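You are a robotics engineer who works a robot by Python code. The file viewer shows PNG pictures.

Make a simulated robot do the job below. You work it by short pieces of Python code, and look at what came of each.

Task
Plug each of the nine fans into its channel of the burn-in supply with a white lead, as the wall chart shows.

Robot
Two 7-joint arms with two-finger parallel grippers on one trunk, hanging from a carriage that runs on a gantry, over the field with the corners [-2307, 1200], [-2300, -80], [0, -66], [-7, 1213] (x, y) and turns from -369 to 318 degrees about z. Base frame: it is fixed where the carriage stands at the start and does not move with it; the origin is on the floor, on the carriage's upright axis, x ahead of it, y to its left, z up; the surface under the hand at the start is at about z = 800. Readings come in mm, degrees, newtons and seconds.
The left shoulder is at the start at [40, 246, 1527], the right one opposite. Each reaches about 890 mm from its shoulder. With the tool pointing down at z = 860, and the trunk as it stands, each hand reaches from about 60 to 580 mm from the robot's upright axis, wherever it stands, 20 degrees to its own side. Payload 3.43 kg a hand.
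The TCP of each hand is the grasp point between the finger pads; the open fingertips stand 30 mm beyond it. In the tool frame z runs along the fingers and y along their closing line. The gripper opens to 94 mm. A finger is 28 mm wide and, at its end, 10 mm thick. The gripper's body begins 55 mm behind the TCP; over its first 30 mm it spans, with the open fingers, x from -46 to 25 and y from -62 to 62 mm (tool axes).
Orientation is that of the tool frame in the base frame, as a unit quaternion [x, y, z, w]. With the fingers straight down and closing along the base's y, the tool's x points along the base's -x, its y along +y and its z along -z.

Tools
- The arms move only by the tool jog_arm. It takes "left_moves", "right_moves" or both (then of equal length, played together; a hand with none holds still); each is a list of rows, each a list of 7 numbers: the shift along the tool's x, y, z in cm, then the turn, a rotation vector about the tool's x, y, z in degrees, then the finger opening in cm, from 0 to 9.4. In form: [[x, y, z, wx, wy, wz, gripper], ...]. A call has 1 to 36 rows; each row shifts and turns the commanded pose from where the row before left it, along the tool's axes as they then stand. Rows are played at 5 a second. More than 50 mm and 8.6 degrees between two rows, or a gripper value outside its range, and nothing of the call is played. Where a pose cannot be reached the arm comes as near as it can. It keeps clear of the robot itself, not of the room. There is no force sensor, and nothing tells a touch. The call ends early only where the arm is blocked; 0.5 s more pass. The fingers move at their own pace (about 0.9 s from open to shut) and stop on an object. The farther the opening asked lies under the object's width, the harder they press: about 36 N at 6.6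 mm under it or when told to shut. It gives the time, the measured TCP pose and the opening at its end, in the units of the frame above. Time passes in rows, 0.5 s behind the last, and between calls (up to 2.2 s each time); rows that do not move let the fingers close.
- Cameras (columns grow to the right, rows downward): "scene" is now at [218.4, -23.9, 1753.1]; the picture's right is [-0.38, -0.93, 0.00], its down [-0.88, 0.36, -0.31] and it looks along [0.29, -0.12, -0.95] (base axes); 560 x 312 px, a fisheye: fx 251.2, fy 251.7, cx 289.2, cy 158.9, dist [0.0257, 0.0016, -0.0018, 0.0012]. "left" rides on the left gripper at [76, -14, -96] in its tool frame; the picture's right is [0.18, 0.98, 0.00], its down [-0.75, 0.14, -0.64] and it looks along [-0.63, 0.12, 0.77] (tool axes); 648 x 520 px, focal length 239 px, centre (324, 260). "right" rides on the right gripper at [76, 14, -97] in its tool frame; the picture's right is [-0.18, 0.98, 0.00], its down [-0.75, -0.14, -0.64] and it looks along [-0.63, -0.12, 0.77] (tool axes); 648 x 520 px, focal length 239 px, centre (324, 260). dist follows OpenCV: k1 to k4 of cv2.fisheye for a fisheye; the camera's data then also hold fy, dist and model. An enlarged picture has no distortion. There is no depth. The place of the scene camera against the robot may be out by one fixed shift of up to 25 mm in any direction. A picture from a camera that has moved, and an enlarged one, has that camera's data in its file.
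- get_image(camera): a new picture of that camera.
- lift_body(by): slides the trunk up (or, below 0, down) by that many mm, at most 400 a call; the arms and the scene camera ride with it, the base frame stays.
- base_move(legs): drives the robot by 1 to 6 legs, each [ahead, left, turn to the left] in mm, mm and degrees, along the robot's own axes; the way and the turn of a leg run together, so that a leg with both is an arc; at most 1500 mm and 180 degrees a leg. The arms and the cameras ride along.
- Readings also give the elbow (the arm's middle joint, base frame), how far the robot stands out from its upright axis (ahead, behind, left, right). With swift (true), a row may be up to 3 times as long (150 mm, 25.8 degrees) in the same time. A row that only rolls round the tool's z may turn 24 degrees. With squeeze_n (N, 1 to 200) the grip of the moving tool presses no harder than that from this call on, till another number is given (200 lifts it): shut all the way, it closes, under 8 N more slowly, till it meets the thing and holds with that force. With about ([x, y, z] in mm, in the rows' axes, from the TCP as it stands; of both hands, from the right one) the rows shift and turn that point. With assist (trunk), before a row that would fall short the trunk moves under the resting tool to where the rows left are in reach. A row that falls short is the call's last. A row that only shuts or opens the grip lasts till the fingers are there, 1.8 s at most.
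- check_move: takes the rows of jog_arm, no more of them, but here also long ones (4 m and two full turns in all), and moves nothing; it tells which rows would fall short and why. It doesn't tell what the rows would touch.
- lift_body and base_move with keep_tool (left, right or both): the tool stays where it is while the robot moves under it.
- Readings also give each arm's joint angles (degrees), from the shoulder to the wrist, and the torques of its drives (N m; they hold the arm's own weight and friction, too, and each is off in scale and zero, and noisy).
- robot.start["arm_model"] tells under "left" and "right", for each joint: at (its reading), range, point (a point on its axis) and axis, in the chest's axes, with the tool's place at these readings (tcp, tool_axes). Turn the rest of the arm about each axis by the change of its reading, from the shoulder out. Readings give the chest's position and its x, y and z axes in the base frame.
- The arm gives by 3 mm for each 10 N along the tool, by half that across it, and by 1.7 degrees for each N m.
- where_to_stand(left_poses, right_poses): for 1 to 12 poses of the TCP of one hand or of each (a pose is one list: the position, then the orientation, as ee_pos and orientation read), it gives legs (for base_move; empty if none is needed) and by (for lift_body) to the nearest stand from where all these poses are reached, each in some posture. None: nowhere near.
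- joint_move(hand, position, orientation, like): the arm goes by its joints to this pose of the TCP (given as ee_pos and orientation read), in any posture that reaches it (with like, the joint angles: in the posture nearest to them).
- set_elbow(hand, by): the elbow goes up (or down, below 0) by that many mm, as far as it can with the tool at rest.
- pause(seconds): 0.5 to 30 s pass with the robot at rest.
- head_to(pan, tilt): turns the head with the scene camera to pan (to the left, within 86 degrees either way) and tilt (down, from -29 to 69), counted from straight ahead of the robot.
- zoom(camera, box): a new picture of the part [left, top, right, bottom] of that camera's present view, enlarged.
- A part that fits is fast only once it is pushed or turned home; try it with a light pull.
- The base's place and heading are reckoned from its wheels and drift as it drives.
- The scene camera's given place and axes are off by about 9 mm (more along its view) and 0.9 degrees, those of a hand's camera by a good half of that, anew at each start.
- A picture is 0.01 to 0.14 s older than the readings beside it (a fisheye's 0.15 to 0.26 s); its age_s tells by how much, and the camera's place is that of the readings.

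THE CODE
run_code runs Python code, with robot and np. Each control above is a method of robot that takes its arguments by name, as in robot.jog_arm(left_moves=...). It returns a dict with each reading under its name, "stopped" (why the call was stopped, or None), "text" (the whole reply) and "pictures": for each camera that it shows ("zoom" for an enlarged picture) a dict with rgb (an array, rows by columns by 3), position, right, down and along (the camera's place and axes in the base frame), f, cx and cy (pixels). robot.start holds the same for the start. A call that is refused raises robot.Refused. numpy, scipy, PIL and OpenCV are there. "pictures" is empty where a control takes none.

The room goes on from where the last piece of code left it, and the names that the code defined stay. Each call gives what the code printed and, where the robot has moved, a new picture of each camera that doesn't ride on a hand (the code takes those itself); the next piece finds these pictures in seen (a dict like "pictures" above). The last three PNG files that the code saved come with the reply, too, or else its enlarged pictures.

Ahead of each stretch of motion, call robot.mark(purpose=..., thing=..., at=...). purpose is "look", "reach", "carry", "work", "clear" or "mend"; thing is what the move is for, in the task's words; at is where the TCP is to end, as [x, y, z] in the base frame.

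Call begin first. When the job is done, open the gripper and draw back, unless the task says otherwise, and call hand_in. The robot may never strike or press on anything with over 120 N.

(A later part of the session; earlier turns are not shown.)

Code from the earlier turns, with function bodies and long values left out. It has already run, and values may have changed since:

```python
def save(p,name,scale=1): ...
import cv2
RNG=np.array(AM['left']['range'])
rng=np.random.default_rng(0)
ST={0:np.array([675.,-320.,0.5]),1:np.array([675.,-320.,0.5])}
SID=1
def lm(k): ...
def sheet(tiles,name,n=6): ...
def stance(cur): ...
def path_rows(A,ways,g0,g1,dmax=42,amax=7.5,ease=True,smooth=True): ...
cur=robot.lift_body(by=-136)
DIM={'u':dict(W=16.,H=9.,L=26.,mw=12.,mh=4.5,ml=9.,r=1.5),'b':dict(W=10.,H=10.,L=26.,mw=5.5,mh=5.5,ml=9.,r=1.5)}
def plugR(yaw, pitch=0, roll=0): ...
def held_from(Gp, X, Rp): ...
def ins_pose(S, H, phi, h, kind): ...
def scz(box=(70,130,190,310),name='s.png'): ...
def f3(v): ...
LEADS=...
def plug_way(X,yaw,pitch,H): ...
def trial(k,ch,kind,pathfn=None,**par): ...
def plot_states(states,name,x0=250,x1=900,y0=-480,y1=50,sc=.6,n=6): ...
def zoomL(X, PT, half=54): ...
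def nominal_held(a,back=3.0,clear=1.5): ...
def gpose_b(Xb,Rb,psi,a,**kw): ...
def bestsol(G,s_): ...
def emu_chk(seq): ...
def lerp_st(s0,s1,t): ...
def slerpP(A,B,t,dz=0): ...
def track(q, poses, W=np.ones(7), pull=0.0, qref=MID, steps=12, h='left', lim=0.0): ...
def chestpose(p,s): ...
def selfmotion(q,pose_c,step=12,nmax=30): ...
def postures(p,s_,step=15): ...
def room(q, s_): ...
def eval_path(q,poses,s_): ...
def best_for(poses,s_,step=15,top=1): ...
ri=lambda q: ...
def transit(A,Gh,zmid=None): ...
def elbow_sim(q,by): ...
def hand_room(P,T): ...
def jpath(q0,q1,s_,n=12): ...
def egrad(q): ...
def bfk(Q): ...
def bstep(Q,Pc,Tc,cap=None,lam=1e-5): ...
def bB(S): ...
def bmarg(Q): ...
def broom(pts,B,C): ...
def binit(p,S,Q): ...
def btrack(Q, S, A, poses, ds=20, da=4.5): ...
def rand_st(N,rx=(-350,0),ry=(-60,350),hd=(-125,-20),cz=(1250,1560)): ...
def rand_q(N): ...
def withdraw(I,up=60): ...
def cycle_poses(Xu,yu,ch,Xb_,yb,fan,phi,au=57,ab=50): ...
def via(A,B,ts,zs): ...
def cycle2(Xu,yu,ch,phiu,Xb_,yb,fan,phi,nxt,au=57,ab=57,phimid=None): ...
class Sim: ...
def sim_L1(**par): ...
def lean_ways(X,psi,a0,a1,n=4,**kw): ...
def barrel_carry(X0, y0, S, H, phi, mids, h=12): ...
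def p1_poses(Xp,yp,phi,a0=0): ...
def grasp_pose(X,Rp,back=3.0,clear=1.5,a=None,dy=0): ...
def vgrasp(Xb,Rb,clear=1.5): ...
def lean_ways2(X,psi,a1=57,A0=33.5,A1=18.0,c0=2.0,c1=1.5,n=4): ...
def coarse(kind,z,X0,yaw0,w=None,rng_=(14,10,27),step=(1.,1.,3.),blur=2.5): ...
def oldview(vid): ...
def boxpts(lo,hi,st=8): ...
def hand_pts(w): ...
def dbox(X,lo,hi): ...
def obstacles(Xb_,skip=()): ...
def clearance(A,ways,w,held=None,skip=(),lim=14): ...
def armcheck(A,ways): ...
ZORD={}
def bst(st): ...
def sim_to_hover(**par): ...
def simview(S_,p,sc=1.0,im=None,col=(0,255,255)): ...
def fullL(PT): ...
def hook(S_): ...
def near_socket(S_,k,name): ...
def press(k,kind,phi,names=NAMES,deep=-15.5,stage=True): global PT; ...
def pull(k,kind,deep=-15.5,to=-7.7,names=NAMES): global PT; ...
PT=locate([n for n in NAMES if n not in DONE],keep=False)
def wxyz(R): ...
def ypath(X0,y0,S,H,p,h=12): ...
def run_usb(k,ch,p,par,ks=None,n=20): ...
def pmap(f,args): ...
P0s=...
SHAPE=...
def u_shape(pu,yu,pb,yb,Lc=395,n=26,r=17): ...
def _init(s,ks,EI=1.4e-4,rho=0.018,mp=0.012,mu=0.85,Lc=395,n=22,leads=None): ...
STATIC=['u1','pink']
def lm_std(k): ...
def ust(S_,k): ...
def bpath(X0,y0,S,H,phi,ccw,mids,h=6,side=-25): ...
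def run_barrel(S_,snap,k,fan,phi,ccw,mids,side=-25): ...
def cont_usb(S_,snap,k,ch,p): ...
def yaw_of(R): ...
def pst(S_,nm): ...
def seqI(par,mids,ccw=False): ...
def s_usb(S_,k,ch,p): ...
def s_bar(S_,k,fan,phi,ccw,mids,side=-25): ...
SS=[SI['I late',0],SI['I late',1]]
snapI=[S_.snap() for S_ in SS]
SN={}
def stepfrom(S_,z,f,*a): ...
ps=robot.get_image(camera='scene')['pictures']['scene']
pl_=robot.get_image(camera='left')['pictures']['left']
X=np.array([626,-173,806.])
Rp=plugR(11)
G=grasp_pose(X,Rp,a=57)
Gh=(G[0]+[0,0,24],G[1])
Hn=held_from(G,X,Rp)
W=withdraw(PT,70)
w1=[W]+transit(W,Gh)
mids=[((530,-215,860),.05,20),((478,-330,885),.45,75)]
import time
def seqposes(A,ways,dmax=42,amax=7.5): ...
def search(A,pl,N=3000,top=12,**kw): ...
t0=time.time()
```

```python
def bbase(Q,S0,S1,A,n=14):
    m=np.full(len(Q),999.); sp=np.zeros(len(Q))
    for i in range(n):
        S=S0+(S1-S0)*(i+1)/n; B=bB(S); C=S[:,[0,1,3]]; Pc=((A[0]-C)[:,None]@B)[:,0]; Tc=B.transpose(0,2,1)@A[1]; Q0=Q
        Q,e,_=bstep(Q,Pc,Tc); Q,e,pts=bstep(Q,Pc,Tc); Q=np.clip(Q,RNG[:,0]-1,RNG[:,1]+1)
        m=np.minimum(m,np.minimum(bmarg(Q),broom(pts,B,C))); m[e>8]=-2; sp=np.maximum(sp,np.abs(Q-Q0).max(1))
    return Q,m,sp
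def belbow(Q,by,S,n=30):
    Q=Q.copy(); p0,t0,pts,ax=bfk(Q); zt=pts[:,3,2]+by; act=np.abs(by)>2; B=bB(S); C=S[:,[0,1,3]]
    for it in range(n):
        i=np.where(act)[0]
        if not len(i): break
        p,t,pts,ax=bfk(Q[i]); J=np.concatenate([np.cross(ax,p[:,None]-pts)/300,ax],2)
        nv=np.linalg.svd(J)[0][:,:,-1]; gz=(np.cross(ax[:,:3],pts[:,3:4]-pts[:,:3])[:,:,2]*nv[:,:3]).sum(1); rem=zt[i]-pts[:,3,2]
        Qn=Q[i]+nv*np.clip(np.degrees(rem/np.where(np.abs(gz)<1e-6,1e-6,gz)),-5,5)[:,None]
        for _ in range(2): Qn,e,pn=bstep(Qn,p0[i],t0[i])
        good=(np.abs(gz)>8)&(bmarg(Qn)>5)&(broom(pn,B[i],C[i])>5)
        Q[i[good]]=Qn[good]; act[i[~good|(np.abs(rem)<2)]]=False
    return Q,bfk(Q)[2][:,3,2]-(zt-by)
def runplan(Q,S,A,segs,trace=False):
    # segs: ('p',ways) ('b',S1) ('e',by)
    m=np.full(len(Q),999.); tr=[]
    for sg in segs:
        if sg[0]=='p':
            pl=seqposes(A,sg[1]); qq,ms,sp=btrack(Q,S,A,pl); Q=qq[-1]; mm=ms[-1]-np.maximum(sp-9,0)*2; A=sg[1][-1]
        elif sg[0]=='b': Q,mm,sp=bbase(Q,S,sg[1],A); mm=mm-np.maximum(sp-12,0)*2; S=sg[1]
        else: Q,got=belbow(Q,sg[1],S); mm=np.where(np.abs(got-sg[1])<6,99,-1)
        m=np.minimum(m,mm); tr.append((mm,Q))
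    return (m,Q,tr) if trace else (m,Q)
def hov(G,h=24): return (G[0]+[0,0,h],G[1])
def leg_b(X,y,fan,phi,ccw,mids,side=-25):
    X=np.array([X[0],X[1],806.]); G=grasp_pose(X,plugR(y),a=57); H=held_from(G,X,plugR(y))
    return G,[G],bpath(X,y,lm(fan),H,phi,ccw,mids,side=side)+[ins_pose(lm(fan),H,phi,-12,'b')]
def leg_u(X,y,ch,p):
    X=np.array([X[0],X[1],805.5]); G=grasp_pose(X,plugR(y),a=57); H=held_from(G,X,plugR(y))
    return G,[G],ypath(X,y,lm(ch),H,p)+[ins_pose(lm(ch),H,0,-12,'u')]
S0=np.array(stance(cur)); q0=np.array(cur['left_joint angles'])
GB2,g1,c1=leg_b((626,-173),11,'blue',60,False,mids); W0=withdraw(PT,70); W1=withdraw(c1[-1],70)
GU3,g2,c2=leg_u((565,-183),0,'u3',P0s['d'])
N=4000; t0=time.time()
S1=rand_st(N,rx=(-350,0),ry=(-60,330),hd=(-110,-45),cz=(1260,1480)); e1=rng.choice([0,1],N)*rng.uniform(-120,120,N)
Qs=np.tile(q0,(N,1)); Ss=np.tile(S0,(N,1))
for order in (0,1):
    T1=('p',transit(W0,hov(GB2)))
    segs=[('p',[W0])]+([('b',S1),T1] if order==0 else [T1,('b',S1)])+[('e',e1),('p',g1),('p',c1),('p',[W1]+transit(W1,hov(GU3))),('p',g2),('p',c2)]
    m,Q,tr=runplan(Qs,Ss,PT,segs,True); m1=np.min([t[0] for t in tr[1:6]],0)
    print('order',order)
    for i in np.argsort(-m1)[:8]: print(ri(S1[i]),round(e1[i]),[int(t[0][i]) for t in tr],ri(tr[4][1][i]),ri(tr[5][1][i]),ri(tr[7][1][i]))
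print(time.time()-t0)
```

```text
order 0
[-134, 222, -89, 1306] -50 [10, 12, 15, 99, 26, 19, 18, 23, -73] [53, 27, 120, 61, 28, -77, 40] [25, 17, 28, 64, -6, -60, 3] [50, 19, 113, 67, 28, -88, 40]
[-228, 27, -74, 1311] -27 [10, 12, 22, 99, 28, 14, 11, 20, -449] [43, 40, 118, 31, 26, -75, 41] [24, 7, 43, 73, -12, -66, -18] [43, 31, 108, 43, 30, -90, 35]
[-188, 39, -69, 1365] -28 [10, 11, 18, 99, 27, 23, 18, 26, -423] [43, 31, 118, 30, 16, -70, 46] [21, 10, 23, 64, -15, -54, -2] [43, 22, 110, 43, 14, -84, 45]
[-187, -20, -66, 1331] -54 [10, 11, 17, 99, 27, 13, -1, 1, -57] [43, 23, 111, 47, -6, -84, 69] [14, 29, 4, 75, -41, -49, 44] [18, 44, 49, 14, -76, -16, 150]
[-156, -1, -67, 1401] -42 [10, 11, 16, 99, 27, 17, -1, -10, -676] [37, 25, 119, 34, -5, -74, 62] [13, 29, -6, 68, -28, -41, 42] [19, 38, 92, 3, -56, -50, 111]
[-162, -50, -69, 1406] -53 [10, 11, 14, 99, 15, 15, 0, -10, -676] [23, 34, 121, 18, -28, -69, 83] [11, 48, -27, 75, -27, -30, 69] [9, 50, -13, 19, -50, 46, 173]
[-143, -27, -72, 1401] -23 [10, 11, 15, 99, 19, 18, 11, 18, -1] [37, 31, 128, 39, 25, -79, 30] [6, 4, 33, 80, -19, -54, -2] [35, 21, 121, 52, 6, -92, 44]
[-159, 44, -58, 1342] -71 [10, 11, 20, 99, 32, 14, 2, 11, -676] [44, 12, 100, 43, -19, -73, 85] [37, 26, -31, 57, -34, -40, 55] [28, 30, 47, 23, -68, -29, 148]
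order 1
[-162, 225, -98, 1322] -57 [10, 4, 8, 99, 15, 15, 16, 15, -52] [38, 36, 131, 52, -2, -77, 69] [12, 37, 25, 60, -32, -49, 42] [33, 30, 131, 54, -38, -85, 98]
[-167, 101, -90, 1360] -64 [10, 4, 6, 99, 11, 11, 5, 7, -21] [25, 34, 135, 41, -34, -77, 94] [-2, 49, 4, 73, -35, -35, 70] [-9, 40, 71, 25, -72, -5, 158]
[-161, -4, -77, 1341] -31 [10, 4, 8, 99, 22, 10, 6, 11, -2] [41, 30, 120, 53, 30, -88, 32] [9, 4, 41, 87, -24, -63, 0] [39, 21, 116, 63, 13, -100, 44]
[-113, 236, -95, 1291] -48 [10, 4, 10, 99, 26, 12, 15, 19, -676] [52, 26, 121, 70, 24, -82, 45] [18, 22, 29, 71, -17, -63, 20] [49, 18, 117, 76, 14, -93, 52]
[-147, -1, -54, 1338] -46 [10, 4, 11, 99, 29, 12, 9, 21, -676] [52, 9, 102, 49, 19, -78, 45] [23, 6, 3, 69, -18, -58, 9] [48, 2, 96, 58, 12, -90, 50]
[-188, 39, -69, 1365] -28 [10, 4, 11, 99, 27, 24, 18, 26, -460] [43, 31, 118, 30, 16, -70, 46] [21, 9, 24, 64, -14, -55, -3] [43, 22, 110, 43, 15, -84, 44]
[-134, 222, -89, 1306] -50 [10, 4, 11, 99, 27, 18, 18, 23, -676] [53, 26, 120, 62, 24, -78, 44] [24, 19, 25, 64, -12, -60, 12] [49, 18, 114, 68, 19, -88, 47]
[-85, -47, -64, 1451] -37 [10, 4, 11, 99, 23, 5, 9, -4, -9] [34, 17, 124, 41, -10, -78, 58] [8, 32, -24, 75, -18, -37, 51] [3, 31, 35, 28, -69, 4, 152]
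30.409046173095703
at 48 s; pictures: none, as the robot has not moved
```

```python
for nm in ('d','c','s','f','geo'):
    GU3,g2,c2=leg_u((565,-183),0,'u3',P0s[nm]); print(nm)
    r=search(hov(GU3),[GU3]+seqposes(GU3,c2),N=3000,top=5,rx=(-400,0))
```

```text
d
12 st [-225, 7, -78, 1353] q0 [35, 33, 120, 46, -4, -93, 62] end [9, 27, 12, 72, 19, -72, 46] sp 11
9 st [-90, 104, -90, 1358] q0 [40, 17, 120, 78, 34, -103, 28] end [51, -13, 83, 80, 50, -16, -46] sp 6
8 st [-6, 343, -119, 1358] q0 [5, 15, 117, 66, -75, -42, 162] end [5, 44, 19, 56, -30, -79, 119] sp 9
5 st [-161, 9, -83, 1365] q0 [31, 30, 141, 53, -55, -101, 98] end [-4, 41, 8, 83, -35, -74, 114] sp 8
3 st [-106, 32, -74, 1344] q0 [44, 80, -125, 75, 49, 13, -89] end [90, 41, -141, 80, -55, -21, -151] sp 8
c
7 st [-61, 225, -84, 1279] q0 [56, -2, 112, 91, -9, -94, 74] end [33, 29, -15, 65, -15, -90, 98] sp 9
6 st [-39, 168, -92, 1423] q0 [23, 12, 126, 56, -77, -68, 130] end [13, 35, -13, 66, -17, -77, 113] sp 9
5 st [-20, 170, -82, 1389] q0 [16, 1, 91, 69, -78, -49, 153] end [29, 30, -28, 62, -30, -80, 125] sp 9
4 st [-158, -5, -97, 1304] q0 [115, 109, 143, 56, 75, 16, -70] end [60, 0, 102, 100, 45, -28, -74] sp 9
3 st [-164, -50, -79, 1355] q0 [35, 28, 134, 62, -29, -106, 75] end [-9, 40, 12, 90, -38, -75, 113] sp 8
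s
18 st [-244, -22, -62, 1290] q0 [42, 28, 103, 37, -45, -89, 106] end [37, 39, -25, 62, -45, -69, 113] sp 8
18 st [-205, -21, -52, 1275] q0 [44, 18, 90, 38, -66, -84, 130] end [50, 29, -41, 58, -52, -69, 123] sp 6
17 st [-139, -18, -44, 1319] q0 [41, 5, 83, 45, -67, -80, 129] end [51, 17, -54, 54, -46, -68, 125] sp 7
17 st [-145, 219, -92, 1310] q0 [43, 23, 125, 65, -48, -90, 107] end [30, 44, -10, 53, -41, -75, 120] sp 6
16 st [-212, 72, -73, 1298] q0 [43, 23, 112, 53, -43, -93, 103] end [33, 40, -18, 60, -43, -73, 115] sp 6
f
16 st [-140, 134, -84, 1367] q0 [31, 22, 124, 51, -65, -82, 119] end [21, 39, -13, 62, -30, -73, 114] sp 10
16 st [-215, 84, -86, 1304] q0 [39, 32, 126, 57, -31, -97, 89] end [11, 43, 11, 71, -37, -76, 105] sp 9
12 st [-143, 38, -76, 1385] q0 [36, 20, 128, 54, -51, -92, 98] end [14, 39, -14, 73, -27, -74, 111] sp 10
11 st [-200, 93, -81, 1266] q0 [48, 24, 118, 68, -33, -102, 92] end [21, 40, 5, 71, -45, -82, 110] sp 8
9 st [-172, 30, -92, 1333] q0 [33, 33, 135, 66, -10, -105, 64] end [-13, 33, 29, 89, -22, -79, 91] sp 8
geo
28 st [-174, 132, -73, 1366] q0 [45, 15, 108, 51, -10, -82, 72] end [39, 25, -23, 42, -2, -68, 81] sp 5
26 st [-140, 2, -67, 1437] q0 [35, 17, 117, 45, -20, -85, 69] end [20, 30, -26, 63, -5, -67, 91] sp 8
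26 st [-68, 238, -85, 1407] q0 [38, 8, 116, 58, -42, -73, 100] end [44, 23, -31, 28, -9, -64, 102] sp 5
25 st [-226, 89, -65, 1283] q0 [47, 18, 97, 48, -32, -86, 99] end [47, 28, -27, 46, -24, -72, 94] sp 4
23 st [-143, 143, -62, 1334] q0 [48, 0, 96, 59, -17, -81, 83] end [52, 12, -37, 30, -6, -67, 87] sp 5
at 48 s; pictures: none, as the robot has not moved
```

```python
print(type(SS),len(SS),type(snapI),type(SN), STATIC, ZORD, SHAPE)
import os; print(os.cpu_count())
t0=time.time(); st={}
for j in range(2): print('after B2',stepfrom(SS[j],snapI[j],lambda S_:0)[3])
for nm in ('s','f','d','c'):
    rs=pmap(stepfrom,[(SS[j],snapI[j],s_usb,3,3,P0s[nm]) for j in range(2)])
    for j,r in enumerate(rs): print(nm,j,r[0],r[3]); st[nm+str(j)]=r[1]
print(time.time()-t0); plot_states(st,'a.png',n=4)
```

```text
<class 'list'> 2 <class 'list'> <class 'dict'> ['u1', 'pink'] {} {2: [(649.5, -137, 0), (626, -78, 0), (608, -8, -1), (598, 29, -3), (576, 48, -2), (560, 29, 2), (575, -18, 5), (603, -83, 2), (620.5, -139.5, 0)], 3: [(563.5, -121, 0), (568, -63, 0), (578, -8, 0), (586, 42, 3), (568, 76, 1), (550, 52, 0), (547, -38, 0), (540, -117, 0)]}
2
after B2 ['u2 [676, -159, 805] y61 p0 r0', 'u3 [566, -182, 805] y2 p2 r0', 'b3 [533, -152, 806] y-9 p0 r0', 'u4 [475, -249, 805] y3 p0 r0', 'b4 [443, -248, 806] y-2 p0 r0']
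after B2 ['u2 [677, -159, 805] y62 p0 r0', 'u3 [566, -183, 805] y2 p2 r0', 'b3 [533, -152, 806] y-7 p0 r0', 'u4 [475, -249, 805] y3 p0 r0', 'b4 [443, -248, 806] y-2 p0 r0']
s 0 55.1 ['u2 [674, -157, 805] y110 p0 r0', 'b3 [506, -133, 806] y-110 p0 r0', 'u4 [475, -249, 805] y3 p0 r0', 'b4 [443, -248, 806] y-2 p0 r0']
s 1 50.2 ['u2 [680, -166, 808] y108 p0 r89', 'b3 [504, -129, 806] y-115 p0 r0', 'u4 [475, -249, 805] y3 p0 r0', 'b4 [443, -248, 806] y-2 p0 r0']
f 0 51.3 ['u2 [679, -155, 805] y102 p0 r0', 'b3 [497, -144, 806] y-110 p0 r0', 'u4 [475, -249, 805] y3 p0 r0', 'b4 [443, -248, 806] y-2 p0 r0']
f 1 50.0 ['u2 [681, -151, 805] y101 p0 r0', 'b3 [494, -158, 806] y-93 p0 r0', 'u4 [475, -249, 805] y3 p0 r0', 'b4 [443, -248, 806] y-2 p0 r0']
d 0 33.4 ['u2 [678, -156, 805] y112 p0 r0', 'b3 [539, -148, 806] y125 p0 r90', 'u4 [475, -249, 805] y3 p0 r0', 'b4 [443, -248, 806] y-3 p0 r0']
d 1 53.3 ['u2 [681, -153, 805] y101 p0 r0', 'b3 [546, -152, 806] y109 p0 r90', 'u4 [475, -249, 805] y3 p0 r0', 'b4 [442, -248, 806] y-4 p0 r0']
c 0 51.8 ['u2 [679, -156, 805] y97 p0 r0', 'b3 [503, -138, 806] y-106 p0 r0', 'u4 [475, -249, 805] y3 p0 r0', 'b4 [443, -248, 806] y-2 p0 r0']
c 1 49.2 ['u2 [681, -153, 805] y95 p0 r0', 'b3 [499, -143, 806] y-99 p0 r0', 'u4 [475, -249, 805] y3 p0 r0', 'b4 [443, -248, 806] y-2 p0 r0']
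35.28894901275635
at 48 s; pictures: a.png
```

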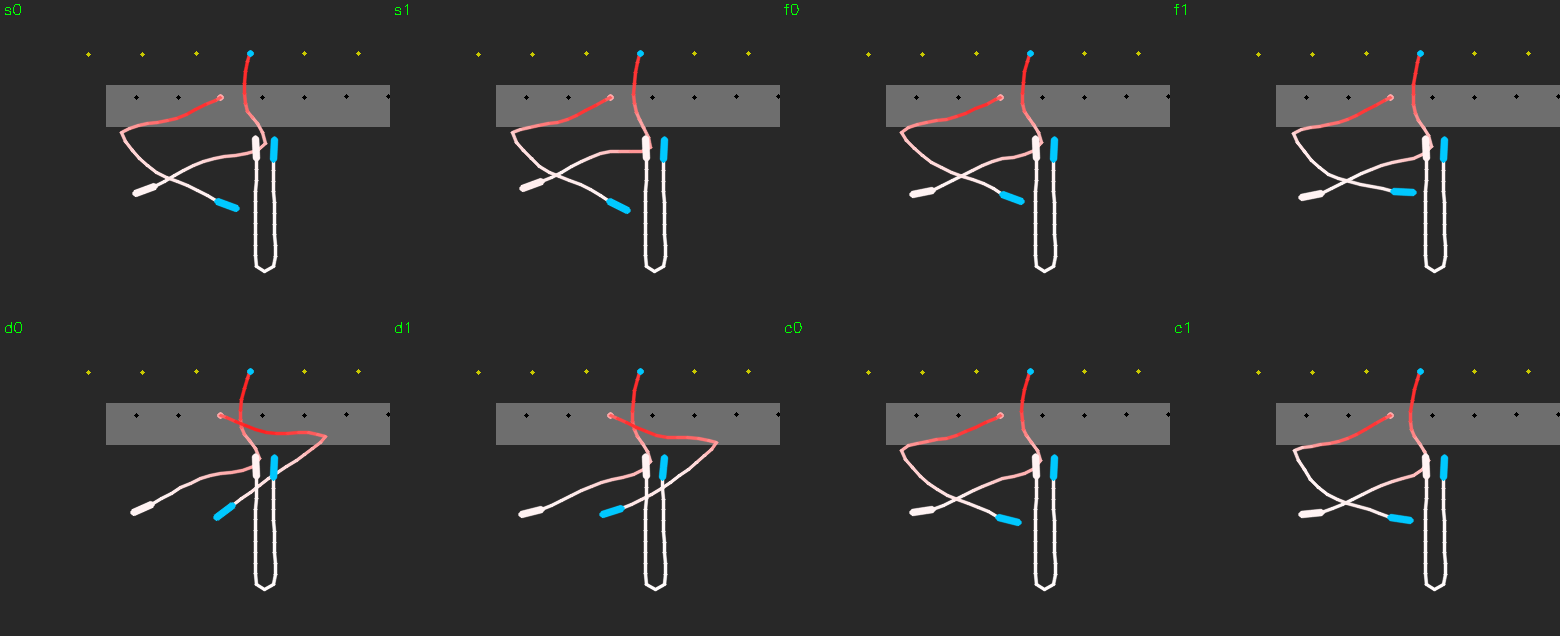

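```python
def gpath(X0,y0,S,H,ye,kind,h=8,ts=(.2,.65),pts=(30,75),zs=(868,882),side=-25):
    E=np.r_[S[:2],S[2]+DIM[kind]['ml']+h]; X0=np.asarray(X0,float)
    w=[plug_way(X0+[0,0,24],y0+(ye-y0)*.03,5,H)]
    for f,t,pt,z in zip((.33,.72),ts,pts,zs): w.append(plug_way(np.r_[(X0+(E+[side,12,0]-X0)*f)[:2],z],y0+(ye-y0)*t,pt,H))
    return w+[plug_way(E+[side,10,14],y0+(ye-y0)*.97,90,H),plug_way(E,ye,90,H)]
def best_margin(X0,y0,k,ye,N=900,**kw):
    kind='u' if k[0]=='u' else 'b'; X0=np.array([X0[0],X0[1],806.]); G=grasp_pose(X0,plugR(y0),a=57); H=held_from(G,X0,plugR(y0))
    pl=[G]+seqposes(G,gpath(X0,y0,lm(k),H,ye,kind,**kw))
    S=rand_st(N,rx=(-450,0),ry=(-60,500),hd=(-130,0),cz=(1230,1600)); Q=rng.uniform(RNG[:,0]+15,RNG[:,1]-15,(N,7)); Q[:N//2]=rand_q(N//2); Q,ok=binit(hov(G),S,Q); S,Q=S[ok],Q[ok]
    if not len(S): return -99,None,None
    qq,ms,sp=btrack(Q,S,hov(G),pl); m=ms[-1]-np.maximum(sp-9,0)*2; i=m.argmax(); return int(m[i]),S[i],Q[i]
t0=time.time()
for (x,k) in ((500,'white'),(500,'u3'),(680,'u2'),(440,'yellow'),(350,'orange')):
    out=[]
    for y0 in range(-150,181,30):
        yes=(-90,270) if k[0]=='u' else (-150,210)
        out.append('%d:%s'%(y0,'/'.join(str(max(best_margin((x,-150),y0,k,ye)[0],-9)) if abs(ye-y0)<260 else '-' for ye in yes)))
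    print(x,k,' '.join(out))
print(time.time()-t0)
```

```text
500 white -150:-9/- -120:-9/- -90:-4/- -60:0/- -30:-3/-2 0:-2/2 30:-2/-1 60:-6/-9 90:0/8 120:-/15 150:-/5 180:-/-9
500 u3 -150:-9/- -120:-4/- -90:-1/- -60:3/- -30:12/- 0:11/- 30:21/27 60:18/30 90:22/25 120:7/31 150:5/5 180:-/-2
680 u2 -150:-9/- -120:-9/- -90:-9/- -60:-9/- -30:-9/- 0:26/- 30:20/27 60:15/30 90:20/29 120:4/24 150:-1/-1 180:-/-4
440 yellow -150:5/- -120:20/- -90:-2/- -60:0/- -30:8/20 0:9/22 30:9/20 60:9/21 90:3/27 120:-/17 150:-/5 180:-/3
350 orange -150:0/- -120:-2/- -90:-1/- -60:6/- -30:8/23 0:19/22 30:19/24 60:20/36 90:18/36 120:-/27 150:-/5 180:-/5
39.040990114212036
at 48 s; pictures: none, as the robot has not moved
```

```python
def tool_at(X,T,H): return (np.asarray(X,float)-T@H[0],T)
def zpath(X0,y0,S,H,p,h=12,ye=None,kind='u'):
    # swing to yaw y1 first, then roll straight to the upright pose
    dx1,dy1,y1,pt1,dx2,y2,z2=p; X0=np.asarray(X0,float); E=np.r_[S[:2],S[2]+DIM[kind]['ml']+h]; ye=-90+ST[SID][2] if ye is None else ye
    a=plug_way(X0+[dx1*.12,dy1*.12,22],y0+(y1-y0)*.12,pt1*.2,H); b=plug_way(np.r_[X0[:2]+[dx1,dy1],850],y1,pt1,H); e=plug_way(E,ye,90,H)
    return [a,b,tool_at((S[0]+dx2,y2,z2),slerpP(b,e,.5)[1],H),tool_at((S[0]+dx2*.3,S[1]+16,870),slerpP(b,e,.93)[1],H),e]
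def s_usb2(S_,k,ch,p):
    G=S_.take('u%d'%k); X0,R0=S_.plug('u%d'%k)
    S_.move(zpath(X0,yaw_of(R0),lm('u%d'%ch),S_.H,p),settle=.2); S_.move([ins_pose(lm('u%d'%ch),S_.H,0,0,'u')],dmax=8,settle=.1); n=[near_socket(S_,j,'u%d'%ch) for j in S_.ks]
    S_.move([ins_pose(lm('u%d'%ch),S_.H,0,-8.5,'u')],dmax=8,settle=.1); S_.let(fix=True); S_.move([withdraw(S_.A,110)],settle=.4); return min(n)
t0=time.time(); st={}
for nm,p in enumerate([(0,-20,45,15,-10,-265,868),(0,-20,60,15,-10,-265,868),(10,-20,75,20,0,-265,868),(0,-30,60,30,-20,-275,875)]):
    rs=pmap(stepfrom,[(SS[j],snapI[j],s_usb2,3,3,p) for j in range(2)])
    for j,r in enumerate(rs): print(nm,j,r[0],r[3]); st[str(nm)+str(j)]=r[1]
print(time.time()-t0); plot_states(st,'a.png',n=4)
```

```text
0 0 52.2 ['u2 [679, -156, 805] y96 p0 r0', 'b3 [498, -139, 806] y-108 p0 r0', 'u4 [475, -249, 805] y3 p0 r0', 'b4 [443, -248, 806] y-2 p0 r0']
0 1 49.7 ['u2 [681, -151, 805] y97 p0 r0', 'b3 [497, -146, 806] y-99 p0 r0', 'u4 [475, -249, 805] y3 p0 r0', 'b4 [443, -248, 806] y-2 p0 r0']
1 0 51.9 ['u2 [679, -156, 805] y92 p0 r0', 'b3 [544, -147, 806] y124 p0 r90', 'u4 [475, -249, 805] y3 p0 r0', 'b4 [443, -248, 806] y-3 p0 r0']
1 1 50.3 ['u2 [681, -151, 805] y98 p0 r0', 'b3 [496, -149, 806] y-98 p0 r0', 'u4 [475, -249, 805] y3 p0 r0', 'b4 [443, -248, 806] y-2 p0 r0']
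2 0 51.3 ['u2 [680, -156, 805] y93 p0 r0', 'b3 [542, -146, 806] y125 p0 r90', 'u4 [475, -249, 805] y3 p0 r0', 'b4 [443, -248, 806] y-3 p0 r0']
2 1 51.1 ['u2 [681, -151, 805] y98 p0 r0', 'b3 [496, -148, 806] y-98 p0 r0', 'u4 [475, -249, 805] y3 p0 r0', 'b4 [443, -248, 806] y-2 p0 r0']
3 0 51.7 ['u2 [680, -156, 805] y93 p0 r0', 'b3 [544, -144, 806] y124 p0 r90', 'u4 [475, -249, 805] y3 p0 r0', 'b4 [443, -248, 806] y-3 p0 r0']
3 1 49.1 ['u2 [681, -154, 805] y87 p0 r0', 'b3 [545, -148, 806] y104 p0 r90', 'u4 [475, -249, 805] y3 p0 r0', 'b4 [443, -248, 806] y-3 p0 r0']
42.54709815979004
at 48 s; pictures: a.png
```

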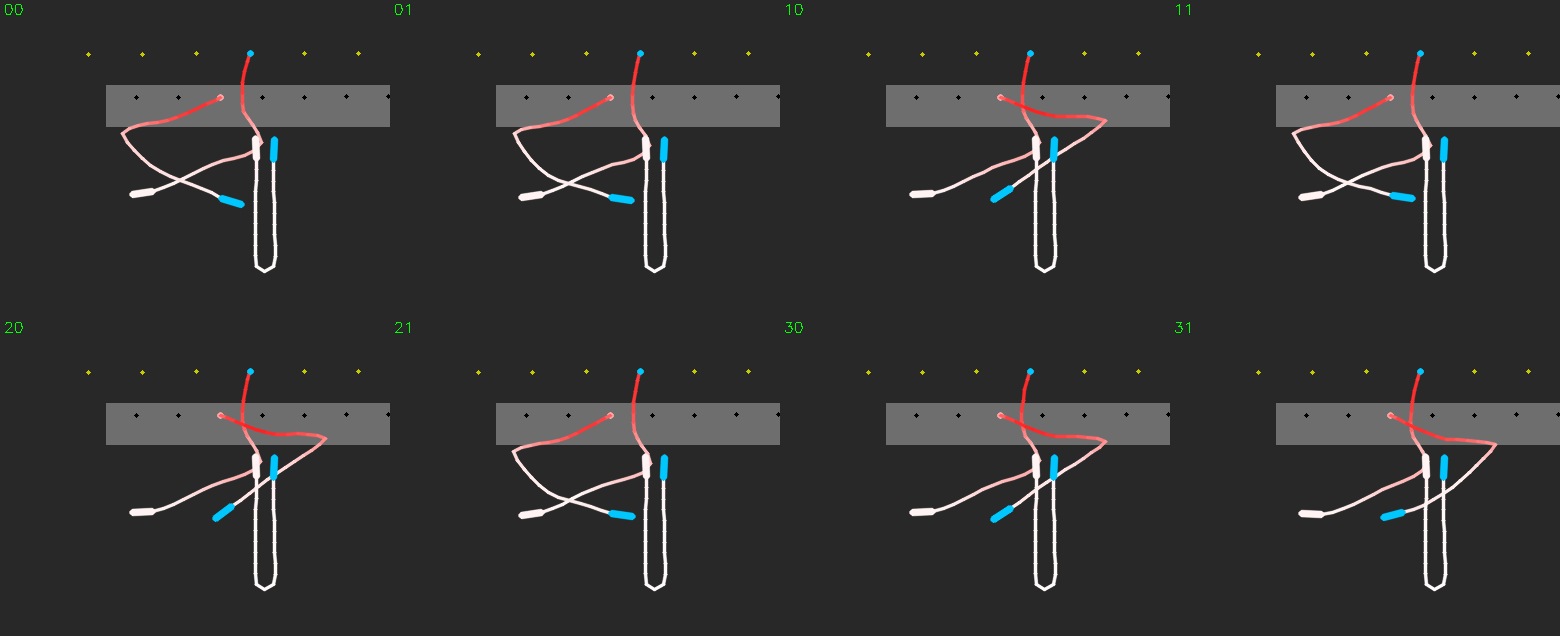

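```python
def s_gen(S_,nm,k,ye,kw={},psi=None):
    kind=nm[0]; G=S_.take(nm,psi=psi); X0,R0=S_.plug(nm); y0=yaw_of(R0) if psi is None else psi
    if psi is None and abs(R0[2,2])<.9:   # rolled plug: treat the upper face as its top
        Rn=plugR(y0,np.degrees(np.arcsin(-R0[2,0]))); Hh=held_from(S_.A,X0,Rn)
    else: Hh=S_.H
    ws=kw['f'](X0,y0,lm(k),Hh) if 'f' in kw else gpath(X0,y0,lm(k),Hh,ye,kind,**kw)
    S_.move(ws,settle=.2); n=[near_socket(S_,j,k) for j in S_.ks]
    S_.move([plug_way(lm(k)+[0,0,.5],ye,90,Hh)],dmax=8,settle=.1); S_.let(fix=True); S_.move([withdraw(S_.A,110)],settle=.4); return min(n)
t0=time.time(); st={}; SN2={}
for nm,(ye,kw) in {'ccw':(210,{}),'ccw2':(210,dict(ts=(.4,.8),pts=(45,85))),'cw':(-150,{})}.items():
    rs=pmap(stepfrom,[(SS[j],snapI[j],s_gen,'b3','white',ye,kw) for j in range(2)])
    for j,r in enumerate(rs): print(nm,j,r[0],r[3]); st[str(nm)+str(j)]=r[1]; SN2[nm,j]=r[2]
print(time.time()-t0); plot_states(st,'a.png',n=4)
```

```text
ccw 0 199.1 ['u2 [678, -148, 805] y94 p0 r0', 'u3 [603, -182, 805] y162 p15 r0', 'u4 [475, -249, 805] y3 p0 r0', 'b4 [443, -248, 806] y-2 p0 r0']
ccw 1 205.0 ['u2 [681, -144, 805] y101 p0 r0', 'u3 [618, -176, 805] y152 p12 r0', 'u4 [475, -249, 805] y3 p0 r0', 'b4 [443, -248, 806] y-3 p0 r0']
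ccw2 0 191.1 ['u2 [677, -146, 805] y100 p0 r0', 'u3 [604, -180, 805] y166 p14 r0', 'u4 [475, -249, 805] y3 p0 r0', 'b4 [443, -248, 806] y-2 p0 r0']
ccw2 1 196.0 ['u2 [681, -146, 805] y98 p0 r0', 'u3 [610, -176, 805] y159 p14 r0', 'u4 [475, -249, 805] y3 p0 r0', 'b4 [443, -248, 806] y-3 p0 r0']
cw 0 123.1 ['u2 [681, -154, 805] y91 p0 r0', 'u3 [581, -199, 805] y-118 p0 r0', 'u4 [475, -249, 805] y3 p0 r0', 'b4 [443, -248, 806] y-2 p0 r0']
cw 1 119.2 ['u2 [682, -154, 805] y84 p0 r0', 'u3 [567, -192, 805] y-114 p0 r0', 'u4 [475, -249, 805] y3 p0 r0', 'b4 [443, -248, 806] y-2 p0 r0']
31.45258903503418
at 48 s; pictures: a.png
```

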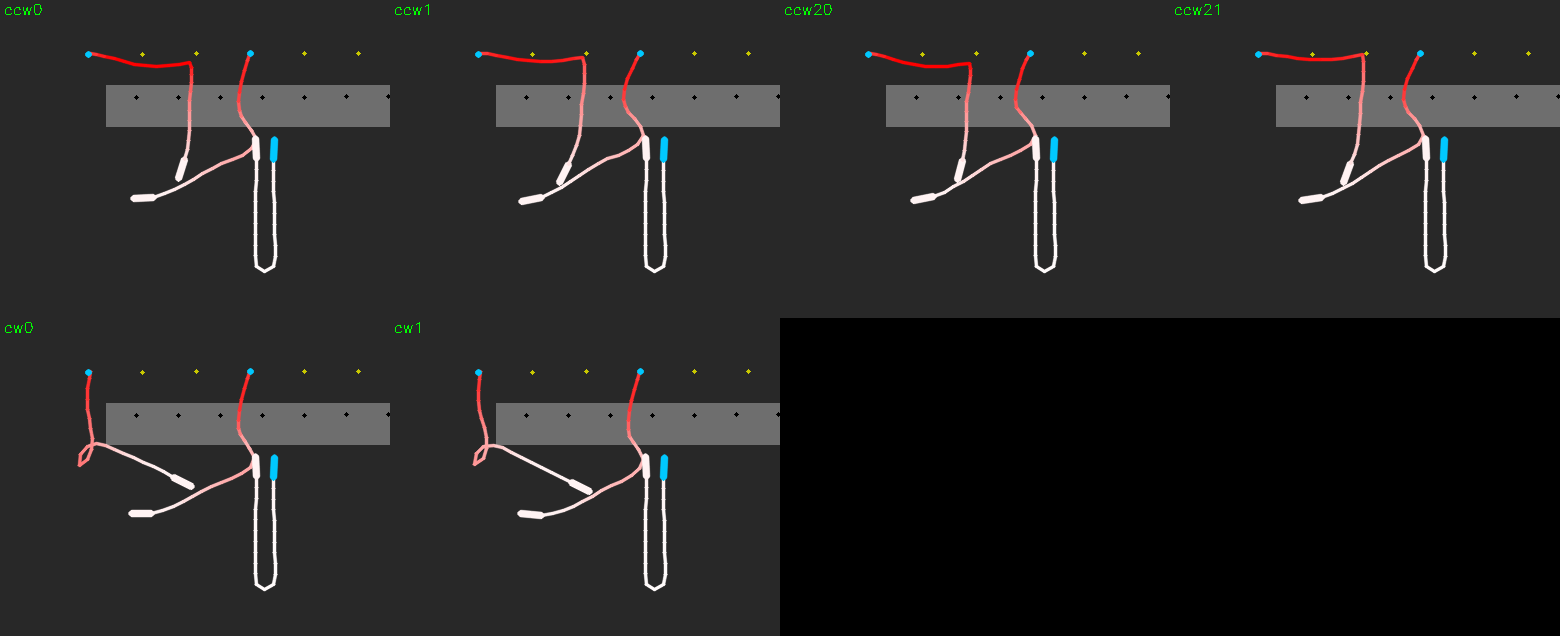

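```python
def zpath(X0,y0,S,H,p,h=12,ye=None,kind='u'):
    # swing to yaw y1 on the way to P1 (relative to the socket), then roll to the upright pose, leaning over by ov
    P1,y1,pt1,P2,ov=p; X0=np.asarray(X0,float); E=np.r_[S[:2],S[2]+DIM[kind]['ml']+h]; ye=-90+ST[SID][2] if ye is None else ye
    P1=np.array([S[0]+P1[0],S[1]+P1[1],P1[2]]); P2=np.array([S[0]+P2[0],S[1]+P2[1],P2[2]])
    a=plug_way(np.r_[(X0+(P1-X0)*.08)[:2],X0[2]+22],y0+(y1-y0)*.12,pt1*.2,H); b=plug_way(P1,y1,pt1,H); e=plug_way(E,ye,90,H); eo=plug_way(E,ye,90+ov,H)
    return [a,b,tool_at(P2,slerpP(b,eo,.55)[1],H),tool_at((S[0]+(P2[0]-S[0])*.3,S[1]+12,872+ov*.4),slerpP(b,eo,.95)[1],H),e]
PZ=[((20,70,862),60,20,(0,35,875),0),((20,70,862),60,20,(0,35,880),15),((-20,70,862),60,30,(-30,35,880),0),((40,80,862),75,15,(20,40,875),0),((0,60,868),45,30,(-10,30,880),10),((0,60,868),75,30,(-10,30,880),0)]
t0=time.time(); st={}
for nm,p in enumerate(PZ):
    rs=pmap(stepfrom,[(SS[j],snapI[j],s_usb2,3,3,p) for j in range(2)])
    for j,r in enumerate(rs): print(nm,j,r[0],r[3][:2]); st[str(nm)+str(j)]=r[1]
print(time.time()-t0); plot_states(st,'a.png',n=4)
```

```text
0 0 51.4 ['u2 [680, -155, 805] y97 p0 r0', 'b3 [494, -143, 806] y-107 p0 r0']
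0 1 51.4 ['u2 [681, -150, 805] y99 p0 r0', 'b3 [495, -150, 806] y-98 p0 r0']
1 0 50.6 ['u2 [680, -156, 805] y93 p0 r0', 'b3 [542, -146, 806] y125 p0 r90']
1 1 51.0 ['u2 [681, -152, 805] y94 p0 r0', 'b3 [494, -139, 806] y-103 p0 r89']
2 0 11.6 ['u2 [679, -153, 805] y101 p0 r0', 'b3 [545, -149, 806] y123 p0 r90']
2 1 11.0 ['u2 [680, -145, 805] y108 p0 r0', 'b3 [549, -145, 806] y104 p0 r90']
3 0 51.8 ['u2 [680, -155, 805] y97 p0 r0', 'b3 [494, -142, 806] y-107 p0 r0']
3 1 51.5 ['u2 [681, -150, 805] y99 p0 r0', 'b3 [496, -148, 806] y-99 p0 r0']
4 0 50.1 ['u2 [679, -155, 805] y96 p0 r0', 'b3 [497, -140, 806] y-110 p0 r0']
4 1 50.6 ['u2 [681, -150, 805] y99 p0 r0', 'b3 [493, -150, 806] y-101 p0 r0']
5 0 51.1 ['u2 [680, -155, 805] y93 p0 r0', 'b3 [540, -151, 806] y124 p0 r90']
5 1 49.9 ['u2 [681, -154, 805] y88 p0 r0', 'b3 [545, -151, 806] y102 p0 r90']
79.20820355415344
at 48 s; pictures: a.png
```

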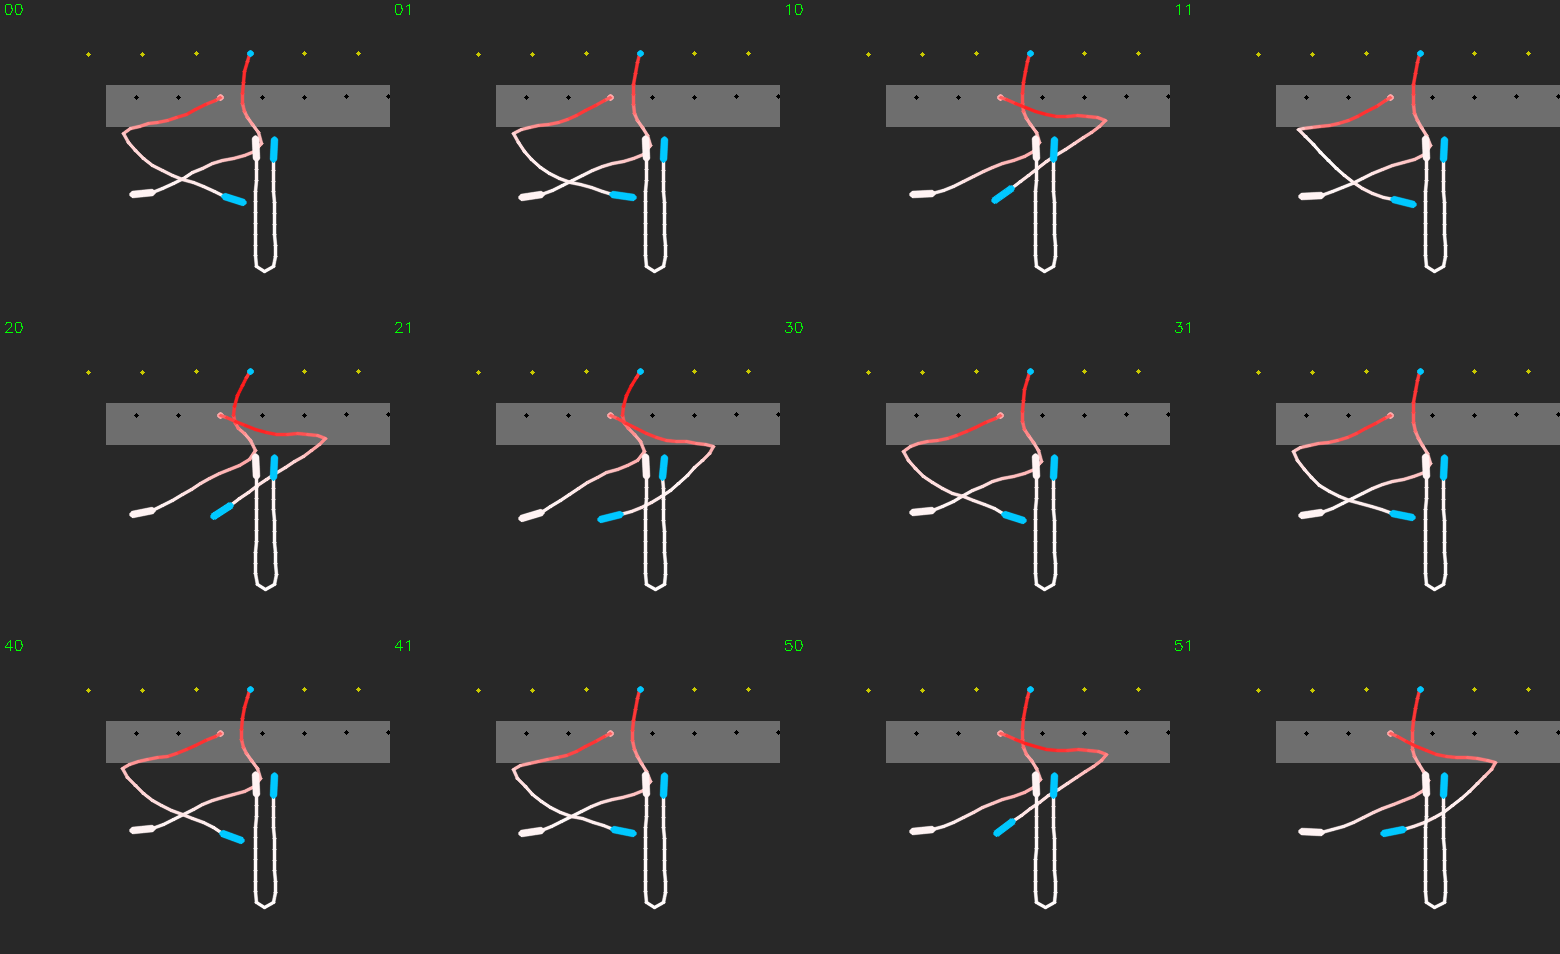

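```python
def trace(S_,z,k,fway):
    S_.restore(z); S_.take('u%d'%k); X0,R0=S_.plug('u%d'%k); ws=fway(X0,yaw_of(R0),S_.H); _,pl=path_rows(S_.A,ws,0,0,dmax=35,amax=8); out=[]
    for p in pl: S_.move([p],settle=0,dmax=50,amax=9,ease=False); out.append(S_.state(k))
    S_.wait(.3); out.append(S_.state(k)); return out
def plot3(trs,name):
    tl=[]
    for tr in trs:
        im=np.full((330,900,3),40,np.uint8)
        for i,s in enumerate(tr[::2]):
            c=tuple(int(v) for v in cv2.applyColorMap(np.uint8([[255*i*2/len(tr)]]),cv2.COLORMAP_JET)[0,0][::-1]); p=s[0]
            cv2.polylines(im,[np.c_[(740-p[:,0])*.8,(p[:,1]+340)*.8].astype(np.int32)],False,c,1,cv2.LINE_AA)
            cv2.polylines(im,[np.c_[350+(740-p[:,0])*.8,(1000-p[:,2])*1.2].astype(np.int32)],False,c,1,cv2.LINE_AA)
            cv2.polylines(im,[np.c_[620+(p[:,1]+340)*.7,(1000-p[:,2])*1.2].astype(np.int32)],False,c,1,cv2.LINE_AA)
        tl.append(im)
    sheet(tl,name,2)
trs=[]
for i in (0,5):
    trs+=pmap(trace,[(SS[j],snapI[j],3,(lambda X,y,H,p=PZ[i]:zpath(X,y,lm('u3'),H,p))) for j in range(2)])
plot3(trs,'a.png')
```

```text
at 48 s; pictures: a.png
```

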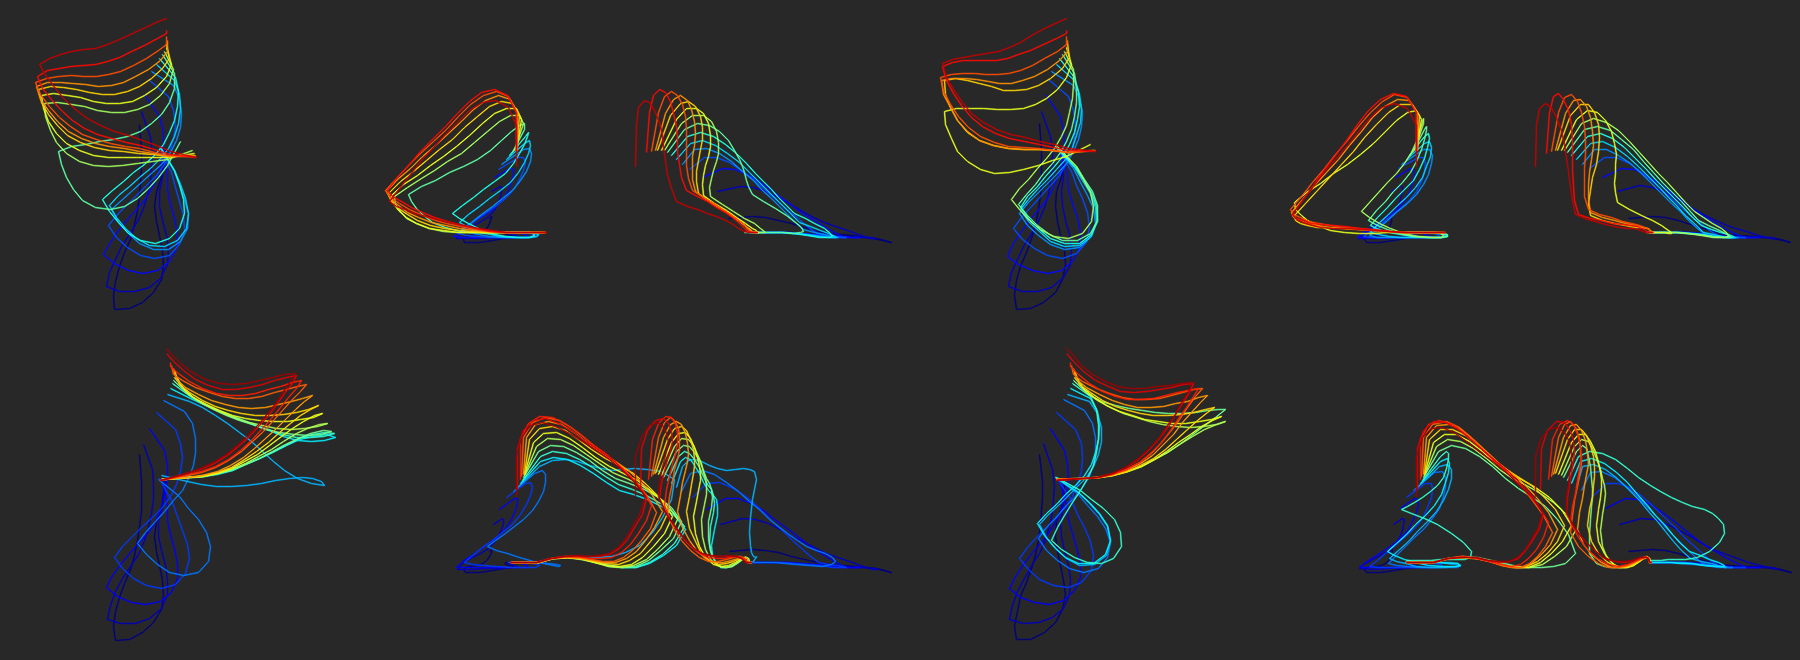

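```python
PV=[dict(EI=1.4e-4,mp=.012,mu=.85),dict(EI=1.05e-4,mp=.009,mu=.7),dict(EI=.8e-4,mp=.012,mu=1.0),dict(EI=2e-4,mp=.012,mu=.7)]
LD=dict(LEADS); LD[13]=((566,-183),2,(533,-152),-8)
S1s=[Sim([13],leads=LD,**p) for p in PV]; Z1=[s.snap() for s in S1s]
def one(S_,z,k,ch,p):
    S_.restore(z); n=s_usb2(S_,k,ch,p); X,R=S_.plug('b%d'%k); return int(yaw_of(R)),n
t0=time.time()
cands=[((dx,dy,z),y1,pt,(dx-5,dy*.5,880),0) for dx in (-25,-55) for dy,z in ((70,868),(105,860)) for y1,pt in ((45,30),(75,30),(45,50),(75,50))]
for p in cands:
    r=pmap(one,[(S1s[j],Z1[j],13,3,p) for j in range(4)]); print(p,[a for a,b in r],min(b for a,b in r))
print(time.time()-t0)
```

```text
((-25, 70, 868), 45, 30, (-30, 35.0, 880), 0) [120, 125, -100, 121] 94.5
((-25, 70, 868), 75, 30, (-30, 35.0, 880), 0) [120, 122, -98, 121] 97.0
((-25, 70, 868), 45, 50, (-30, 35.0, 880), 0) [127, 121, -103, 126] 94.8
((-25, 70, 868), 75, 50, (-30, 35.0, 880), 0) [120, 122, -103, 121] 96.8
((-25, 105, 860), 45, 30, (-30, 52.5, 880), 0) [119, 123, 99, 122] 103.8
((-25, 105, 860), 75, 30, (-30, 52.5, 880), 0) [118, 123, 96, 123] 103.8
((-25, 105, 860), 45, 50, (-30, 52.5, 880), 0) [120, 124, -101, 122] 94.9
((-25, 105, 860), 75, 50, (-30, 52.5, 880), 0) [119, 123, 96, 121] 104.0
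((-55, 70, 868), 45, 30, (-60, 35.0, 880), 0) [120, 121, 93, 121] 105.9
((-55, 70, 868), 75, 30, (-60, 35.0, 880), 0) [120, 121, 93, 122] 106.1
((-55, 70, 868), 45, 50, (-60, 35.0, 880), 0) [120, 119, -93, 122] 95.0
((-55, 70, 868), 75, 50, (-60, 35.0, 880), 0) [119, 120, 97, 121] 106.2
((-55, 105, 860), 45, 30, (-60, 52.5, 880), 0) [119, 123, 99, 123] 103.8
((-55, 105, 860), 75, 30, (-60, 52.5, 880), 0) [120, 123, 98, 123] 106.8
((-55, 105, 860), 45, 50, (-60, 52.5, 880), 0) [119, 122, 98, 122] 103.9
((-55, 105, 860), 75, 50, (-60, 52.5, 880), 0) [119, 122, 98, 122] 103.9
123.3057234287262
at 48 s; pictures: none, as the robot has not moved
```

```python
PZ0=((-40,105,860),60,35,(-42,52,880),0)
def leg_z(X,y,ch,p):
    X=np.array([X[0],X[1],805.5]); G=grasp_pose(X,plugR(y),a=57); H=held_from(G,X,plugR(y))
    return G,[G],zpath(X,y,lm(ch),H,p)+[ins_pose(lm(ch),H,0,-12,'u')]
GU3,g2,c2=leg_z((565,-183),0,'u3',PZ0)
r=search(hov(GU3),[GU3]+seqposes(GU3,c2),N=4000,top=8,rx=(-400,0))
N=5000; t0=time.time()
S1=rand_st(N,rx=(-300,0),ry=(-60,330),hd=(-110,-45),cz=(1260,1480)); e1=rng.choice([0,1,1],N)*rng.uniform(-110,0,N); e2=rng.choice([0,1],N)*rng.uniform(-80,80,N)
Qs=np.tile(q0,(N,1)); Ss=np.tile(S0,(N,1))
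segs=[('p',[W0]),('b',S1),('p',transit(W0,hov(GB2))),('e',e1),('p',g1),('p',c1),('p',[W1]+transit(W1,hov(GU3))),('e',e2),('p',g2),('p',c2)]
m,Q,tr=runplan(Qs,Ss,PT,segs,True); m1=np.min([t[0] for t in tr[1:]],0)
for i in np.argsort(-m1)[:12]: print(ri(S1[i]),round(e1[i]),round(e2[i]),[int(t[0][i]) for t in tr],ri(tr[4][1][i]),ri(tr[5][1][i]),ri(tr[8][1][i]),ri(tr[9][1][i]))
print(time.time()-t0)
```

```text
17 st [-202, 47, -80, 1324] q0 [41, 26, 121, 59, -24, -98, 80] end [11, 37, 5, 75, -21, -78, 91] sp 8
17 st [-260, -41, -63, 1263] q0 [47, 26, 101, 48, -15, -97, 80] end [26, 34, -4, 71, -28, -78, 85] sp 9
13 st [-154, 124, -87, 1350] q0 [43, 23, 117, 65, 25, -94, 39] end [42, 0, 56, 60, 59, -29, -26] sp 6
13 st [-144, 228, -89, 1347] q0 [43, 19, 119, 60, -26, -84, 87] end [34, 27, -4, 42, 22, -69, 57] sp 7
12 st [-65, 326, -109, 1353] q0 [47, 27, 132, 72, 9, -86, 54] end [54, 26, 65, 21, 60, -14, -6] sp 8
11 st [-183, 70, -68, 1354] q0 [43, 15, 108, 52, -23, -87, 82] end [30, 25, -17, 57, 7, -72, 68] sp 9
11 st [-141, 120, -85, 1360] q0 [43, 19, 125, 66, -23, -94, 76] end [14, 29, -1, 69, 18, -77, 62] sp 9
10 st [-98, 310, -117, 1290] q0 [137, 95, 110, 63, 71, -15, -53] end [88, 34, 133, 65, 16, 19, -88] sp 8
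[-198, 105, -72, 1262] -64 0 [10, 12, 13, 99, 29, 12, 12, 99, 18, 14] [53, 20, 104, 57, 13, -83, 61] [28, 21, 15, 67, -32, -62, 26] [50, 14, 102, 65, -3, -94, 70] [32, 30, -11, 65, -6, -83, 75]
[-242, 68, -83, 1290] -38 -10 [10, 12, 16, 99, 23, 13, 10, 99, 18, 18] [37, 45, 123, 35, 17, -79, 52] [20, 17, 47, 72, -27, -65, 1] [37, 35, 119, 48, -8, -93, 70] [12, 37, 15, 71, -13, -79, 76]
[-130, 173, -83, 1374] -27 0 [10, 12, 9, 99, 17, 9, 18, 99, 24, 12] [49, 28, 129, 47, 27, -70, 32] [31, 2, 42, 57, 13, -50, -32] [48, 25, 123, 50, 43, -77, 15] [62, -1, 92, 43, 44, 7, -43]
[-138, 191, -78, 1302] -66 48 [10, 12, 18, 99, 35, 20, 20, 99, 13, 8] [54, 14, 111, 62, 12, -77, 57] [31, 21, 5, 58, -21, -56, 28] [59, 21, 113, 55, 64, -74, 1] [69, -4, 86, 38, 52, 9, -42]
[-178, 106, -73, 1330] -39 0 [10, 12, 21, 99, 32, 21, 18, 99, 25, 8] [50, 25, 115, 46, 23, -74, 43] [26, 11, 22, 63, -11, -58, -1] [48, 17, 107, 54, 22, -86, 42] [49, -2, 43, 44, 59, -28, -20]
[-162, 117, -69, 1328] -60 0 [10, 11, 13, 99, 35, 18, 21, 99, 26, 7] [50, 15, 108, 51, 5, -75, 62] [31, 20, -2, 57, -25, -51, 31] [46, 9, 106, 57, -17, -85, 78] [37, 18, -18, 51, 24, -73, 52]
[-155, 179, -88, 1280] -60 0 [10, 12, 7, 99, 27, 11, 12, 99, 17, 12] [50, 25, 116, 66, 14, -84, 57] [19, 25, 25, 71, -30, -62, 30] [48, 18, 115, 72, -3, -95, 68] [21, 35, 1, 69, 3, -85, 73]
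[-142, 250, -91, 1305] -78 29 [10, 7, 11, 99, 27, 21, 21, 99, 28, 14] [49, 25, 119, 60, 2, -76, 68] [27, 34, 9, 54, -28, -51, 42] [51, 24, 114, 61, 37, -83, 32] [63, 15, 66, 25, 61, -8, -21]
[-186, -7, -71, 1341] -25 0 [10, 11, 18, 99, 29, 12, 9, 99, 17, 7] [44, 33, 118, 40, 34, -79, 30] [18, 0, 40, 80, -12, -64, -19] [41, 24, 108, 51, 30, -94, 31] [34, -7, 42, 70, 59, -39, -30]
[-124, 205, -88, 1366] -62 12 [10, 12, 7, 99, 20, 20, 15, 99, 24, 12] [43, 24, 126, 53, -5, -73, 67] [21, 32, 2, 55, -24, -45, 44] [37, 18, 123, 54, -37, -79, 94] [28, 28, -8, 50, 16, -73, 68]
[-163, 103, -83, 1389] -25 -9 [10, 12, 4, 99, 13, 13, 20, 99, 22, 12] [37, 36, 134, 35, 19, -71, 40] [18, 10, 37, 65, -9, -52, -7] [36, 25, 125, 47, -1, -84, 56] [33, 5, 36, 51, 54, -40, -5]
[-149, 33, -66, 1377] -34 -14 [10, 11, 21, 99, 30, 17, 14, 99, 25, 4] [46, 21, 116, 43, 17, -75, 42] [18, 9, 14, 68, -15, -53, 7] [39, 13, 112, 49, -29, -85, 82] [23, 24, -20, 65, 13, -74, 66]
20.731329679489136
at 48 s; pictures: none, as the robot has not moved
```

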